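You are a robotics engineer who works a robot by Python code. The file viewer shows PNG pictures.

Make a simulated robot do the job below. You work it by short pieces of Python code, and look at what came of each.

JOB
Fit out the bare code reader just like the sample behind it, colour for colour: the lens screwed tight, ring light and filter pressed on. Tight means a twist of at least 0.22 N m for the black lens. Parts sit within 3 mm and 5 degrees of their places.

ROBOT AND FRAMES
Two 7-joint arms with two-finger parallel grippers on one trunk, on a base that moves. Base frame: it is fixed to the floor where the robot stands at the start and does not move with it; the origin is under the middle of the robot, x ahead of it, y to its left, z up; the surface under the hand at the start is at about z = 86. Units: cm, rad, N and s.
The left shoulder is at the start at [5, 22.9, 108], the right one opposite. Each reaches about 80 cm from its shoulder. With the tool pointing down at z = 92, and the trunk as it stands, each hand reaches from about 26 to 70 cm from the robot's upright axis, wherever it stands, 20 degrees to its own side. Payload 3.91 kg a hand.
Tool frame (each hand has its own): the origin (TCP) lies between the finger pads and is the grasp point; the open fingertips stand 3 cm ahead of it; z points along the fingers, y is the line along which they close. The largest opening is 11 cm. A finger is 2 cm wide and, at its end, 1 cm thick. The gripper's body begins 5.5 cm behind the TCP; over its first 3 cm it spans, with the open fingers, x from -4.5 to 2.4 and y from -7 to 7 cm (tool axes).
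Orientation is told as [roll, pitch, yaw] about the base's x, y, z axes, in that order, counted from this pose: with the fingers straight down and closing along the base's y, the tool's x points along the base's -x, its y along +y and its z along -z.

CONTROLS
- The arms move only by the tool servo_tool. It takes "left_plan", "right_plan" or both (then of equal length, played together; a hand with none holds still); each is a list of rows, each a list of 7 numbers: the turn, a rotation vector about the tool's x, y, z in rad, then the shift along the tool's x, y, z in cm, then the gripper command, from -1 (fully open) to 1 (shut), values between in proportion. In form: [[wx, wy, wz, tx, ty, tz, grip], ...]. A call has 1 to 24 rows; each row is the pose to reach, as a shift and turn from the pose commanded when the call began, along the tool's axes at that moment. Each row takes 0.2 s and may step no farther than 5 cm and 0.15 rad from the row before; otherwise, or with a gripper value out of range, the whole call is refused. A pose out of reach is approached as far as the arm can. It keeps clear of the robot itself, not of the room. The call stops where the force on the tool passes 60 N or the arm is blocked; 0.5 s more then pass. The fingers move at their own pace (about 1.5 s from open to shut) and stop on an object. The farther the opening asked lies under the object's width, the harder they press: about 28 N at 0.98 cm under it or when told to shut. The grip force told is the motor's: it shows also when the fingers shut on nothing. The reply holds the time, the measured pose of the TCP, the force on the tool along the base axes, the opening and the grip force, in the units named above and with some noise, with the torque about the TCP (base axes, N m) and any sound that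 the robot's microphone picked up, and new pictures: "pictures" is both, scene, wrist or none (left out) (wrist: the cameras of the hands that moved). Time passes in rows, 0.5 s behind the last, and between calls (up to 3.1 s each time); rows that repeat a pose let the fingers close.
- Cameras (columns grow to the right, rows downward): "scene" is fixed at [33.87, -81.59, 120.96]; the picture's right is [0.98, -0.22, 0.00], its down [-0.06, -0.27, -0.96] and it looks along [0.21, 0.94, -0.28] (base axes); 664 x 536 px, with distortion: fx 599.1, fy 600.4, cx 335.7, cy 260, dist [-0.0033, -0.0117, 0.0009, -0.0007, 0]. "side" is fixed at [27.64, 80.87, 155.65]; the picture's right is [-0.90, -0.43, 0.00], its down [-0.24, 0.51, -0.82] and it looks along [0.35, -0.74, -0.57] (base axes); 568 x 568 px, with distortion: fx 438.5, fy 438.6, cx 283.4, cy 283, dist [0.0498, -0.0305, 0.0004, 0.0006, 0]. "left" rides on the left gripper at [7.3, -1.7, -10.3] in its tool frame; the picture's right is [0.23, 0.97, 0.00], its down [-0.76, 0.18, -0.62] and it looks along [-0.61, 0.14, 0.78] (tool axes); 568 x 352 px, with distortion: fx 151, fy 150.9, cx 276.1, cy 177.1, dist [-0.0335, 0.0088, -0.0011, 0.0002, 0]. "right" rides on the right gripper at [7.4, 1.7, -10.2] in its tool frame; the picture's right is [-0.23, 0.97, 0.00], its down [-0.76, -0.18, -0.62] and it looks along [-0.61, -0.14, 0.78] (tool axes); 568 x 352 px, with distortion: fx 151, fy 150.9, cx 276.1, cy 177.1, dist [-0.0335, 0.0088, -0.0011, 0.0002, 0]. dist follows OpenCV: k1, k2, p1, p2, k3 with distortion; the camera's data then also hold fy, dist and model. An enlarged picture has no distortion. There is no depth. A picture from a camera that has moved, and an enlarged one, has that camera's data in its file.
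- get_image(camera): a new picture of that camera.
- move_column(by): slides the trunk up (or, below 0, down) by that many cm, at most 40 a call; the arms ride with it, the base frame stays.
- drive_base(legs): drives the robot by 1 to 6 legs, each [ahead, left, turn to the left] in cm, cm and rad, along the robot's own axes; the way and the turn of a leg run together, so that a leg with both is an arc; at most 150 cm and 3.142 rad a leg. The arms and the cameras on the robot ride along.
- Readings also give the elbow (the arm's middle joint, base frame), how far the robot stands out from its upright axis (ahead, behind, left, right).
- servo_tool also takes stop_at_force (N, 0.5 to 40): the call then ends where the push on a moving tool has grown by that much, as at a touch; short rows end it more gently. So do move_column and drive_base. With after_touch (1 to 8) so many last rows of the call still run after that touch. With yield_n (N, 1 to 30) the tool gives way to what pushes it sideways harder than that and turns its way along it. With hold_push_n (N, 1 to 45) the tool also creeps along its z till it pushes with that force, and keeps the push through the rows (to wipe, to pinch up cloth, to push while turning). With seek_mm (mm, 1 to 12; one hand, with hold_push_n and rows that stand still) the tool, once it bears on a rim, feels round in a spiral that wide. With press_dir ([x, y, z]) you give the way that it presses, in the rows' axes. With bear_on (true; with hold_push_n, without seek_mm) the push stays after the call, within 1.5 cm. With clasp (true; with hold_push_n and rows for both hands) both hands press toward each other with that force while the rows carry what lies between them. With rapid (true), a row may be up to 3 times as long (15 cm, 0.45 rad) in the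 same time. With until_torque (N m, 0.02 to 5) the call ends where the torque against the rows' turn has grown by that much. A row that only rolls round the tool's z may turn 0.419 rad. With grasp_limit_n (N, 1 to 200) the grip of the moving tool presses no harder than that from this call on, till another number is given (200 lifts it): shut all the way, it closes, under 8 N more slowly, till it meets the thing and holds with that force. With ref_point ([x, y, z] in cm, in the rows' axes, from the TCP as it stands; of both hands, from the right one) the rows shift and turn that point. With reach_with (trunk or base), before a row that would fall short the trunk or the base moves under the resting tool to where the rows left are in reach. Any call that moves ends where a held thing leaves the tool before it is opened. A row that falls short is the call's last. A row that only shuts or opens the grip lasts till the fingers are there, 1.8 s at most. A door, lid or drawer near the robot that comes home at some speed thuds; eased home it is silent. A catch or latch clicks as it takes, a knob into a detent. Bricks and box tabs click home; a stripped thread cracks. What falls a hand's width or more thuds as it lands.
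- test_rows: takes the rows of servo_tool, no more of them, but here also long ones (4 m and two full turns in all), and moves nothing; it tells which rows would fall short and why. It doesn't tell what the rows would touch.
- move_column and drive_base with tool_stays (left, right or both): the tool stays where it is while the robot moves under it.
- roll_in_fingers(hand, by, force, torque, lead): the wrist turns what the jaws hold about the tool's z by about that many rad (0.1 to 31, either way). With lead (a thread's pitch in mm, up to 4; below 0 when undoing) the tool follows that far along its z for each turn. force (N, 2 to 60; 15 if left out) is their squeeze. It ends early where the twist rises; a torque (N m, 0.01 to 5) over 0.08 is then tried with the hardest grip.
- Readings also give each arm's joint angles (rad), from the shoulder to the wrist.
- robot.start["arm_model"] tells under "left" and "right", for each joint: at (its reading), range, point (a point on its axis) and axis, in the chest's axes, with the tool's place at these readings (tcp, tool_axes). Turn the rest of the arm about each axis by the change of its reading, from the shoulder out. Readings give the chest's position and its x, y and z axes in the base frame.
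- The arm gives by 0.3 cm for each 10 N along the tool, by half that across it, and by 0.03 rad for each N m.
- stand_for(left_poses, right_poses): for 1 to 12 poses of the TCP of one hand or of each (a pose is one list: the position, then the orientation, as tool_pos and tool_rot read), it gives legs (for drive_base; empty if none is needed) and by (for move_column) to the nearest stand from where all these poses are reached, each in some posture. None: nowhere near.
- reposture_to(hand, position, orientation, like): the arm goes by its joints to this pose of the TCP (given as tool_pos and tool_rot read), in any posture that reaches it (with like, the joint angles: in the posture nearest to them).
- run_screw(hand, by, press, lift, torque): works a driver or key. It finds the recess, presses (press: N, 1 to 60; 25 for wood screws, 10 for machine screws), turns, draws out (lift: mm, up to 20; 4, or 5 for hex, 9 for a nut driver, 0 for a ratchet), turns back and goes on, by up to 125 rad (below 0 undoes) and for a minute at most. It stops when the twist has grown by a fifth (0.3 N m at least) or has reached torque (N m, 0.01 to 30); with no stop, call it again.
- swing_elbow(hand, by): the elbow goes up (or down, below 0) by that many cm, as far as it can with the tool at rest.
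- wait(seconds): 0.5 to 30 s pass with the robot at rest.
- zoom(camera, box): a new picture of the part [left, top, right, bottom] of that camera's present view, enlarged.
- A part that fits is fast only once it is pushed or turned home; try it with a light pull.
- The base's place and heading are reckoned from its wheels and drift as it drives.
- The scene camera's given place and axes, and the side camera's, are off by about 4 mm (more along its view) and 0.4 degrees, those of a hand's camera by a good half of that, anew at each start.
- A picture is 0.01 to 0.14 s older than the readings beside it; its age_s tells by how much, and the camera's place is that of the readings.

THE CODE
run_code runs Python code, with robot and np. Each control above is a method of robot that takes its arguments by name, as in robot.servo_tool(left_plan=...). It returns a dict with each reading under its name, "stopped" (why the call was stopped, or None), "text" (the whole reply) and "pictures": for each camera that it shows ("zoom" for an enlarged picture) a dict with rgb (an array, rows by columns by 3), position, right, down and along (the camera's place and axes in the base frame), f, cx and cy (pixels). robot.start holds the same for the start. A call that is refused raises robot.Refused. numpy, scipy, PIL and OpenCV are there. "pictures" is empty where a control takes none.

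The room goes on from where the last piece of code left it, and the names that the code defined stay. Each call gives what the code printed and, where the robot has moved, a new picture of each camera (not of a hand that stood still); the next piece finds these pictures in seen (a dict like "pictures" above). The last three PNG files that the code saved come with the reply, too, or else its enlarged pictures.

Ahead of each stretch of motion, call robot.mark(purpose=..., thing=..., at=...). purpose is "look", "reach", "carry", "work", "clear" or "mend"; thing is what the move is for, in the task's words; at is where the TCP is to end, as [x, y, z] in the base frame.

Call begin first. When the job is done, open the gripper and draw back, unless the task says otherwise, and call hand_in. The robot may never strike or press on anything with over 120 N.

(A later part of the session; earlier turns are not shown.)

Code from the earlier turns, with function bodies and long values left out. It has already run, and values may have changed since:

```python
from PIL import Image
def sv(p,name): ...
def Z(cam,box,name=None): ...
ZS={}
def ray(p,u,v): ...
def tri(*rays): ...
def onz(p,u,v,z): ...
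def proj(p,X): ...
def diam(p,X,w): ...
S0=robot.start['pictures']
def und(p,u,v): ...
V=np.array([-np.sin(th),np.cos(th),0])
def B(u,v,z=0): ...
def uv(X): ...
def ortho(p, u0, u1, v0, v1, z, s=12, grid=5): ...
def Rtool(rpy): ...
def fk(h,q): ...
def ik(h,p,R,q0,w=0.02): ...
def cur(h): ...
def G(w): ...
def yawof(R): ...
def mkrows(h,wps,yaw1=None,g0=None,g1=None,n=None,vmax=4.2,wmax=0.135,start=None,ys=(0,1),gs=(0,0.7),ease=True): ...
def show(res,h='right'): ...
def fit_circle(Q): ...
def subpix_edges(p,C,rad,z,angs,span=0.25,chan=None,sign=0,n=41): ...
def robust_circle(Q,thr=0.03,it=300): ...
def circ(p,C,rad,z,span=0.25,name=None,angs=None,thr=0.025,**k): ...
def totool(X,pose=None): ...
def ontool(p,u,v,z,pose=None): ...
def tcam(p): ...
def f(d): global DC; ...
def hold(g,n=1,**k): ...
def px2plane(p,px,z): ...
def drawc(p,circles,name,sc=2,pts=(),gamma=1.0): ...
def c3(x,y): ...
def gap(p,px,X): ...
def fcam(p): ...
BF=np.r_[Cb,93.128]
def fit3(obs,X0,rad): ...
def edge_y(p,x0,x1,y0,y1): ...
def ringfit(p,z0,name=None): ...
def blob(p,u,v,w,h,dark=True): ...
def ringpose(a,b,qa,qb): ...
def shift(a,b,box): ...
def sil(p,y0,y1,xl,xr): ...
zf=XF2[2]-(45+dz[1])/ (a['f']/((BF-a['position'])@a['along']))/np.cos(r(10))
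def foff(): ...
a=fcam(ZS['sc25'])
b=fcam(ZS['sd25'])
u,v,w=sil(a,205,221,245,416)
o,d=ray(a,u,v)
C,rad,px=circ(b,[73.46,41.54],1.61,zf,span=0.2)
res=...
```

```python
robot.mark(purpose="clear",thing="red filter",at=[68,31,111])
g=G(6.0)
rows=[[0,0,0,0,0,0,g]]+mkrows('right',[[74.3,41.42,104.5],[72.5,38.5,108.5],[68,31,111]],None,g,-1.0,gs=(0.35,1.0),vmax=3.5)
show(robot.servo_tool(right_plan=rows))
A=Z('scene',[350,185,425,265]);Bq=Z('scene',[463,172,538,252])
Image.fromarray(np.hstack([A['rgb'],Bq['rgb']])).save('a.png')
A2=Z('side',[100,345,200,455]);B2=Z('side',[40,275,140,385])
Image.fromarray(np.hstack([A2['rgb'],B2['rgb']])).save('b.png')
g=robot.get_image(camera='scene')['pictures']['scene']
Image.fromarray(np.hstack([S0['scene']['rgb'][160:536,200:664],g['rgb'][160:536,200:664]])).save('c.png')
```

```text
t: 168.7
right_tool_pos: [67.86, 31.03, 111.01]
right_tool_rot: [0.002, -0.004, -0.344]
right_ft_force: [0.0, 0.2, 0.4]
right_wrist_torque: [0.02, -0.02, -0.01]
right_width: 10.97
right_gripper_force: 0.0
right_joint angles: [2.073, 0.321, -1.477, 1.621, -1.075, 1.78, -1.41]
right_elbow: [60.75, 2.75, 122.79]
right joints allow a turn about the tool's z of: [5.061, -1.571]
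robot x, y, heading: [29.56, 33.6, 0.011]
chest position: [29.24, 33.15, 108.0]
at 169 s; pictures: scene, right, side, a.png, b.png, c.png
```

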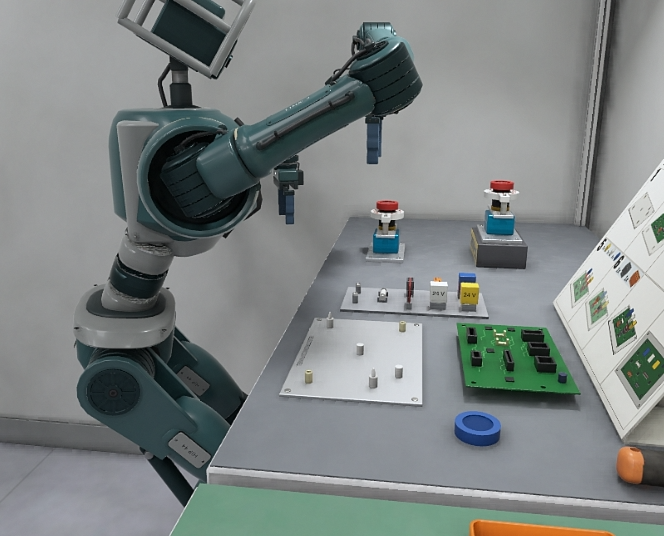

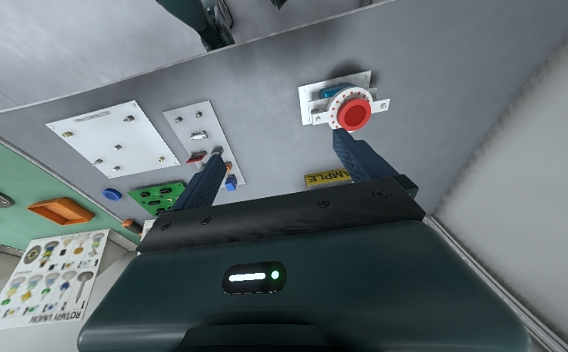

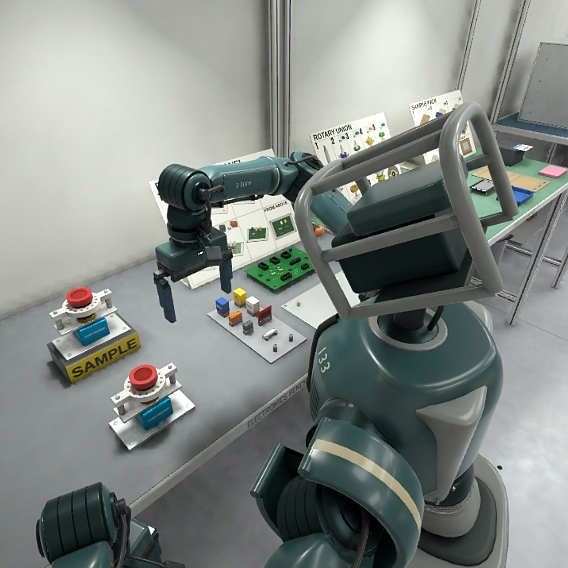

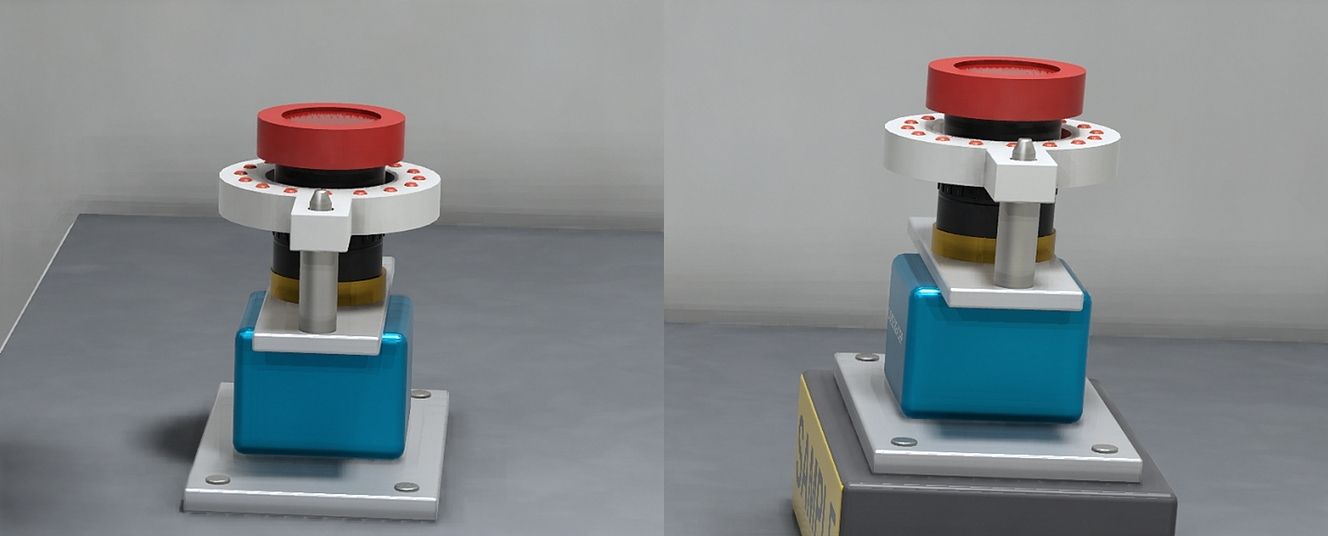

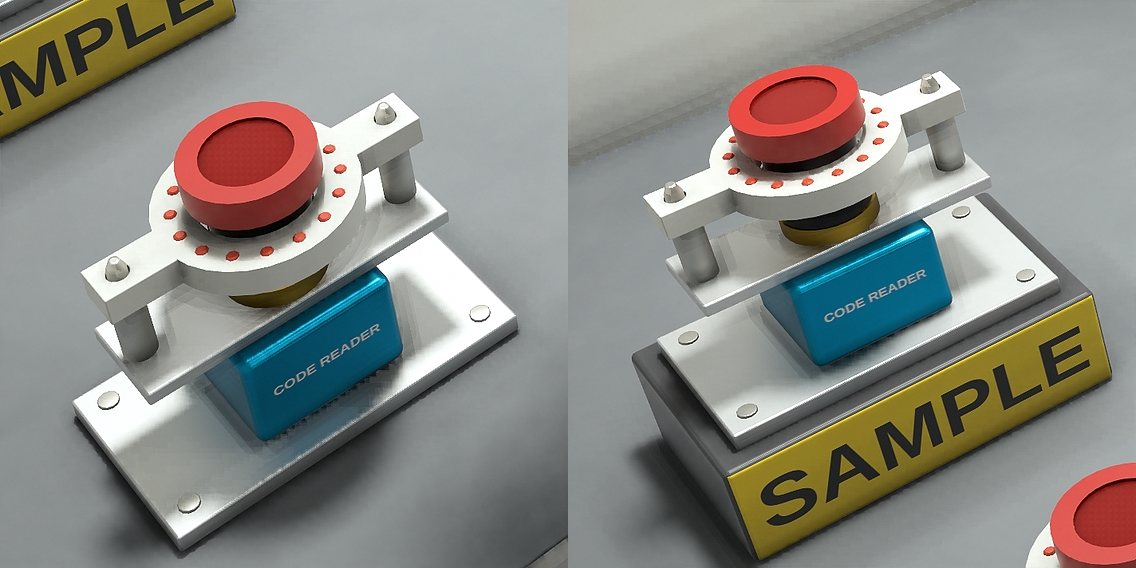

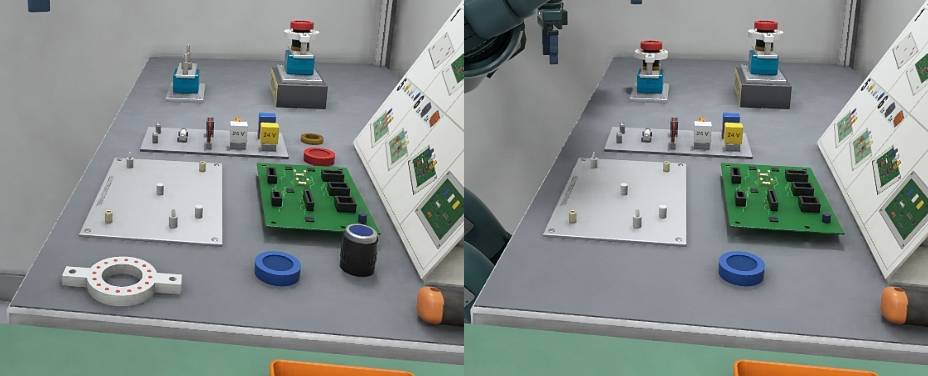

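```python
def T(pa,qa,pb,qb): return tri(ray(fcam(pa),*qa),ray(fcam(pb),*qb))[0]
for n,pa,pb,f1,f2,p1,p2,h1,h2 in (('reader',A,A2,(331.5,116),(246,151),(321,191),(384,104),(320.5,208.5),(385,117)),
        ('sample',Bq,B2,(1007-664,67),(793-568,100),(1024-664,140),(928-568,75),(1023-664,157),(929-568,87))):
    f_=T(pa,f1,pb,f2);p_=T(pa,p1,pb,p2);h_=T(pa,h1,pb,h2)
    print(n,'filter top above pin tip',round(f_[2]-p_[2],2),'filter axis from pin',round(np.linalg.norm((f_-p_)[:2]),2),'ring top below pin tip',round(p_[2]-h_[2],2))
```

```text
reader filter top above pin tip 1.41 filter axis from pin 5.23 ring top below pin tip 0.58
sample filter top above pin tip 1.41 filter axis from pin 5.26 ring top below pin tip 0.55
at 169 s; pictures: none, as the robot has not moved
```

Request:
hand_in()

```text
Handed in.
```

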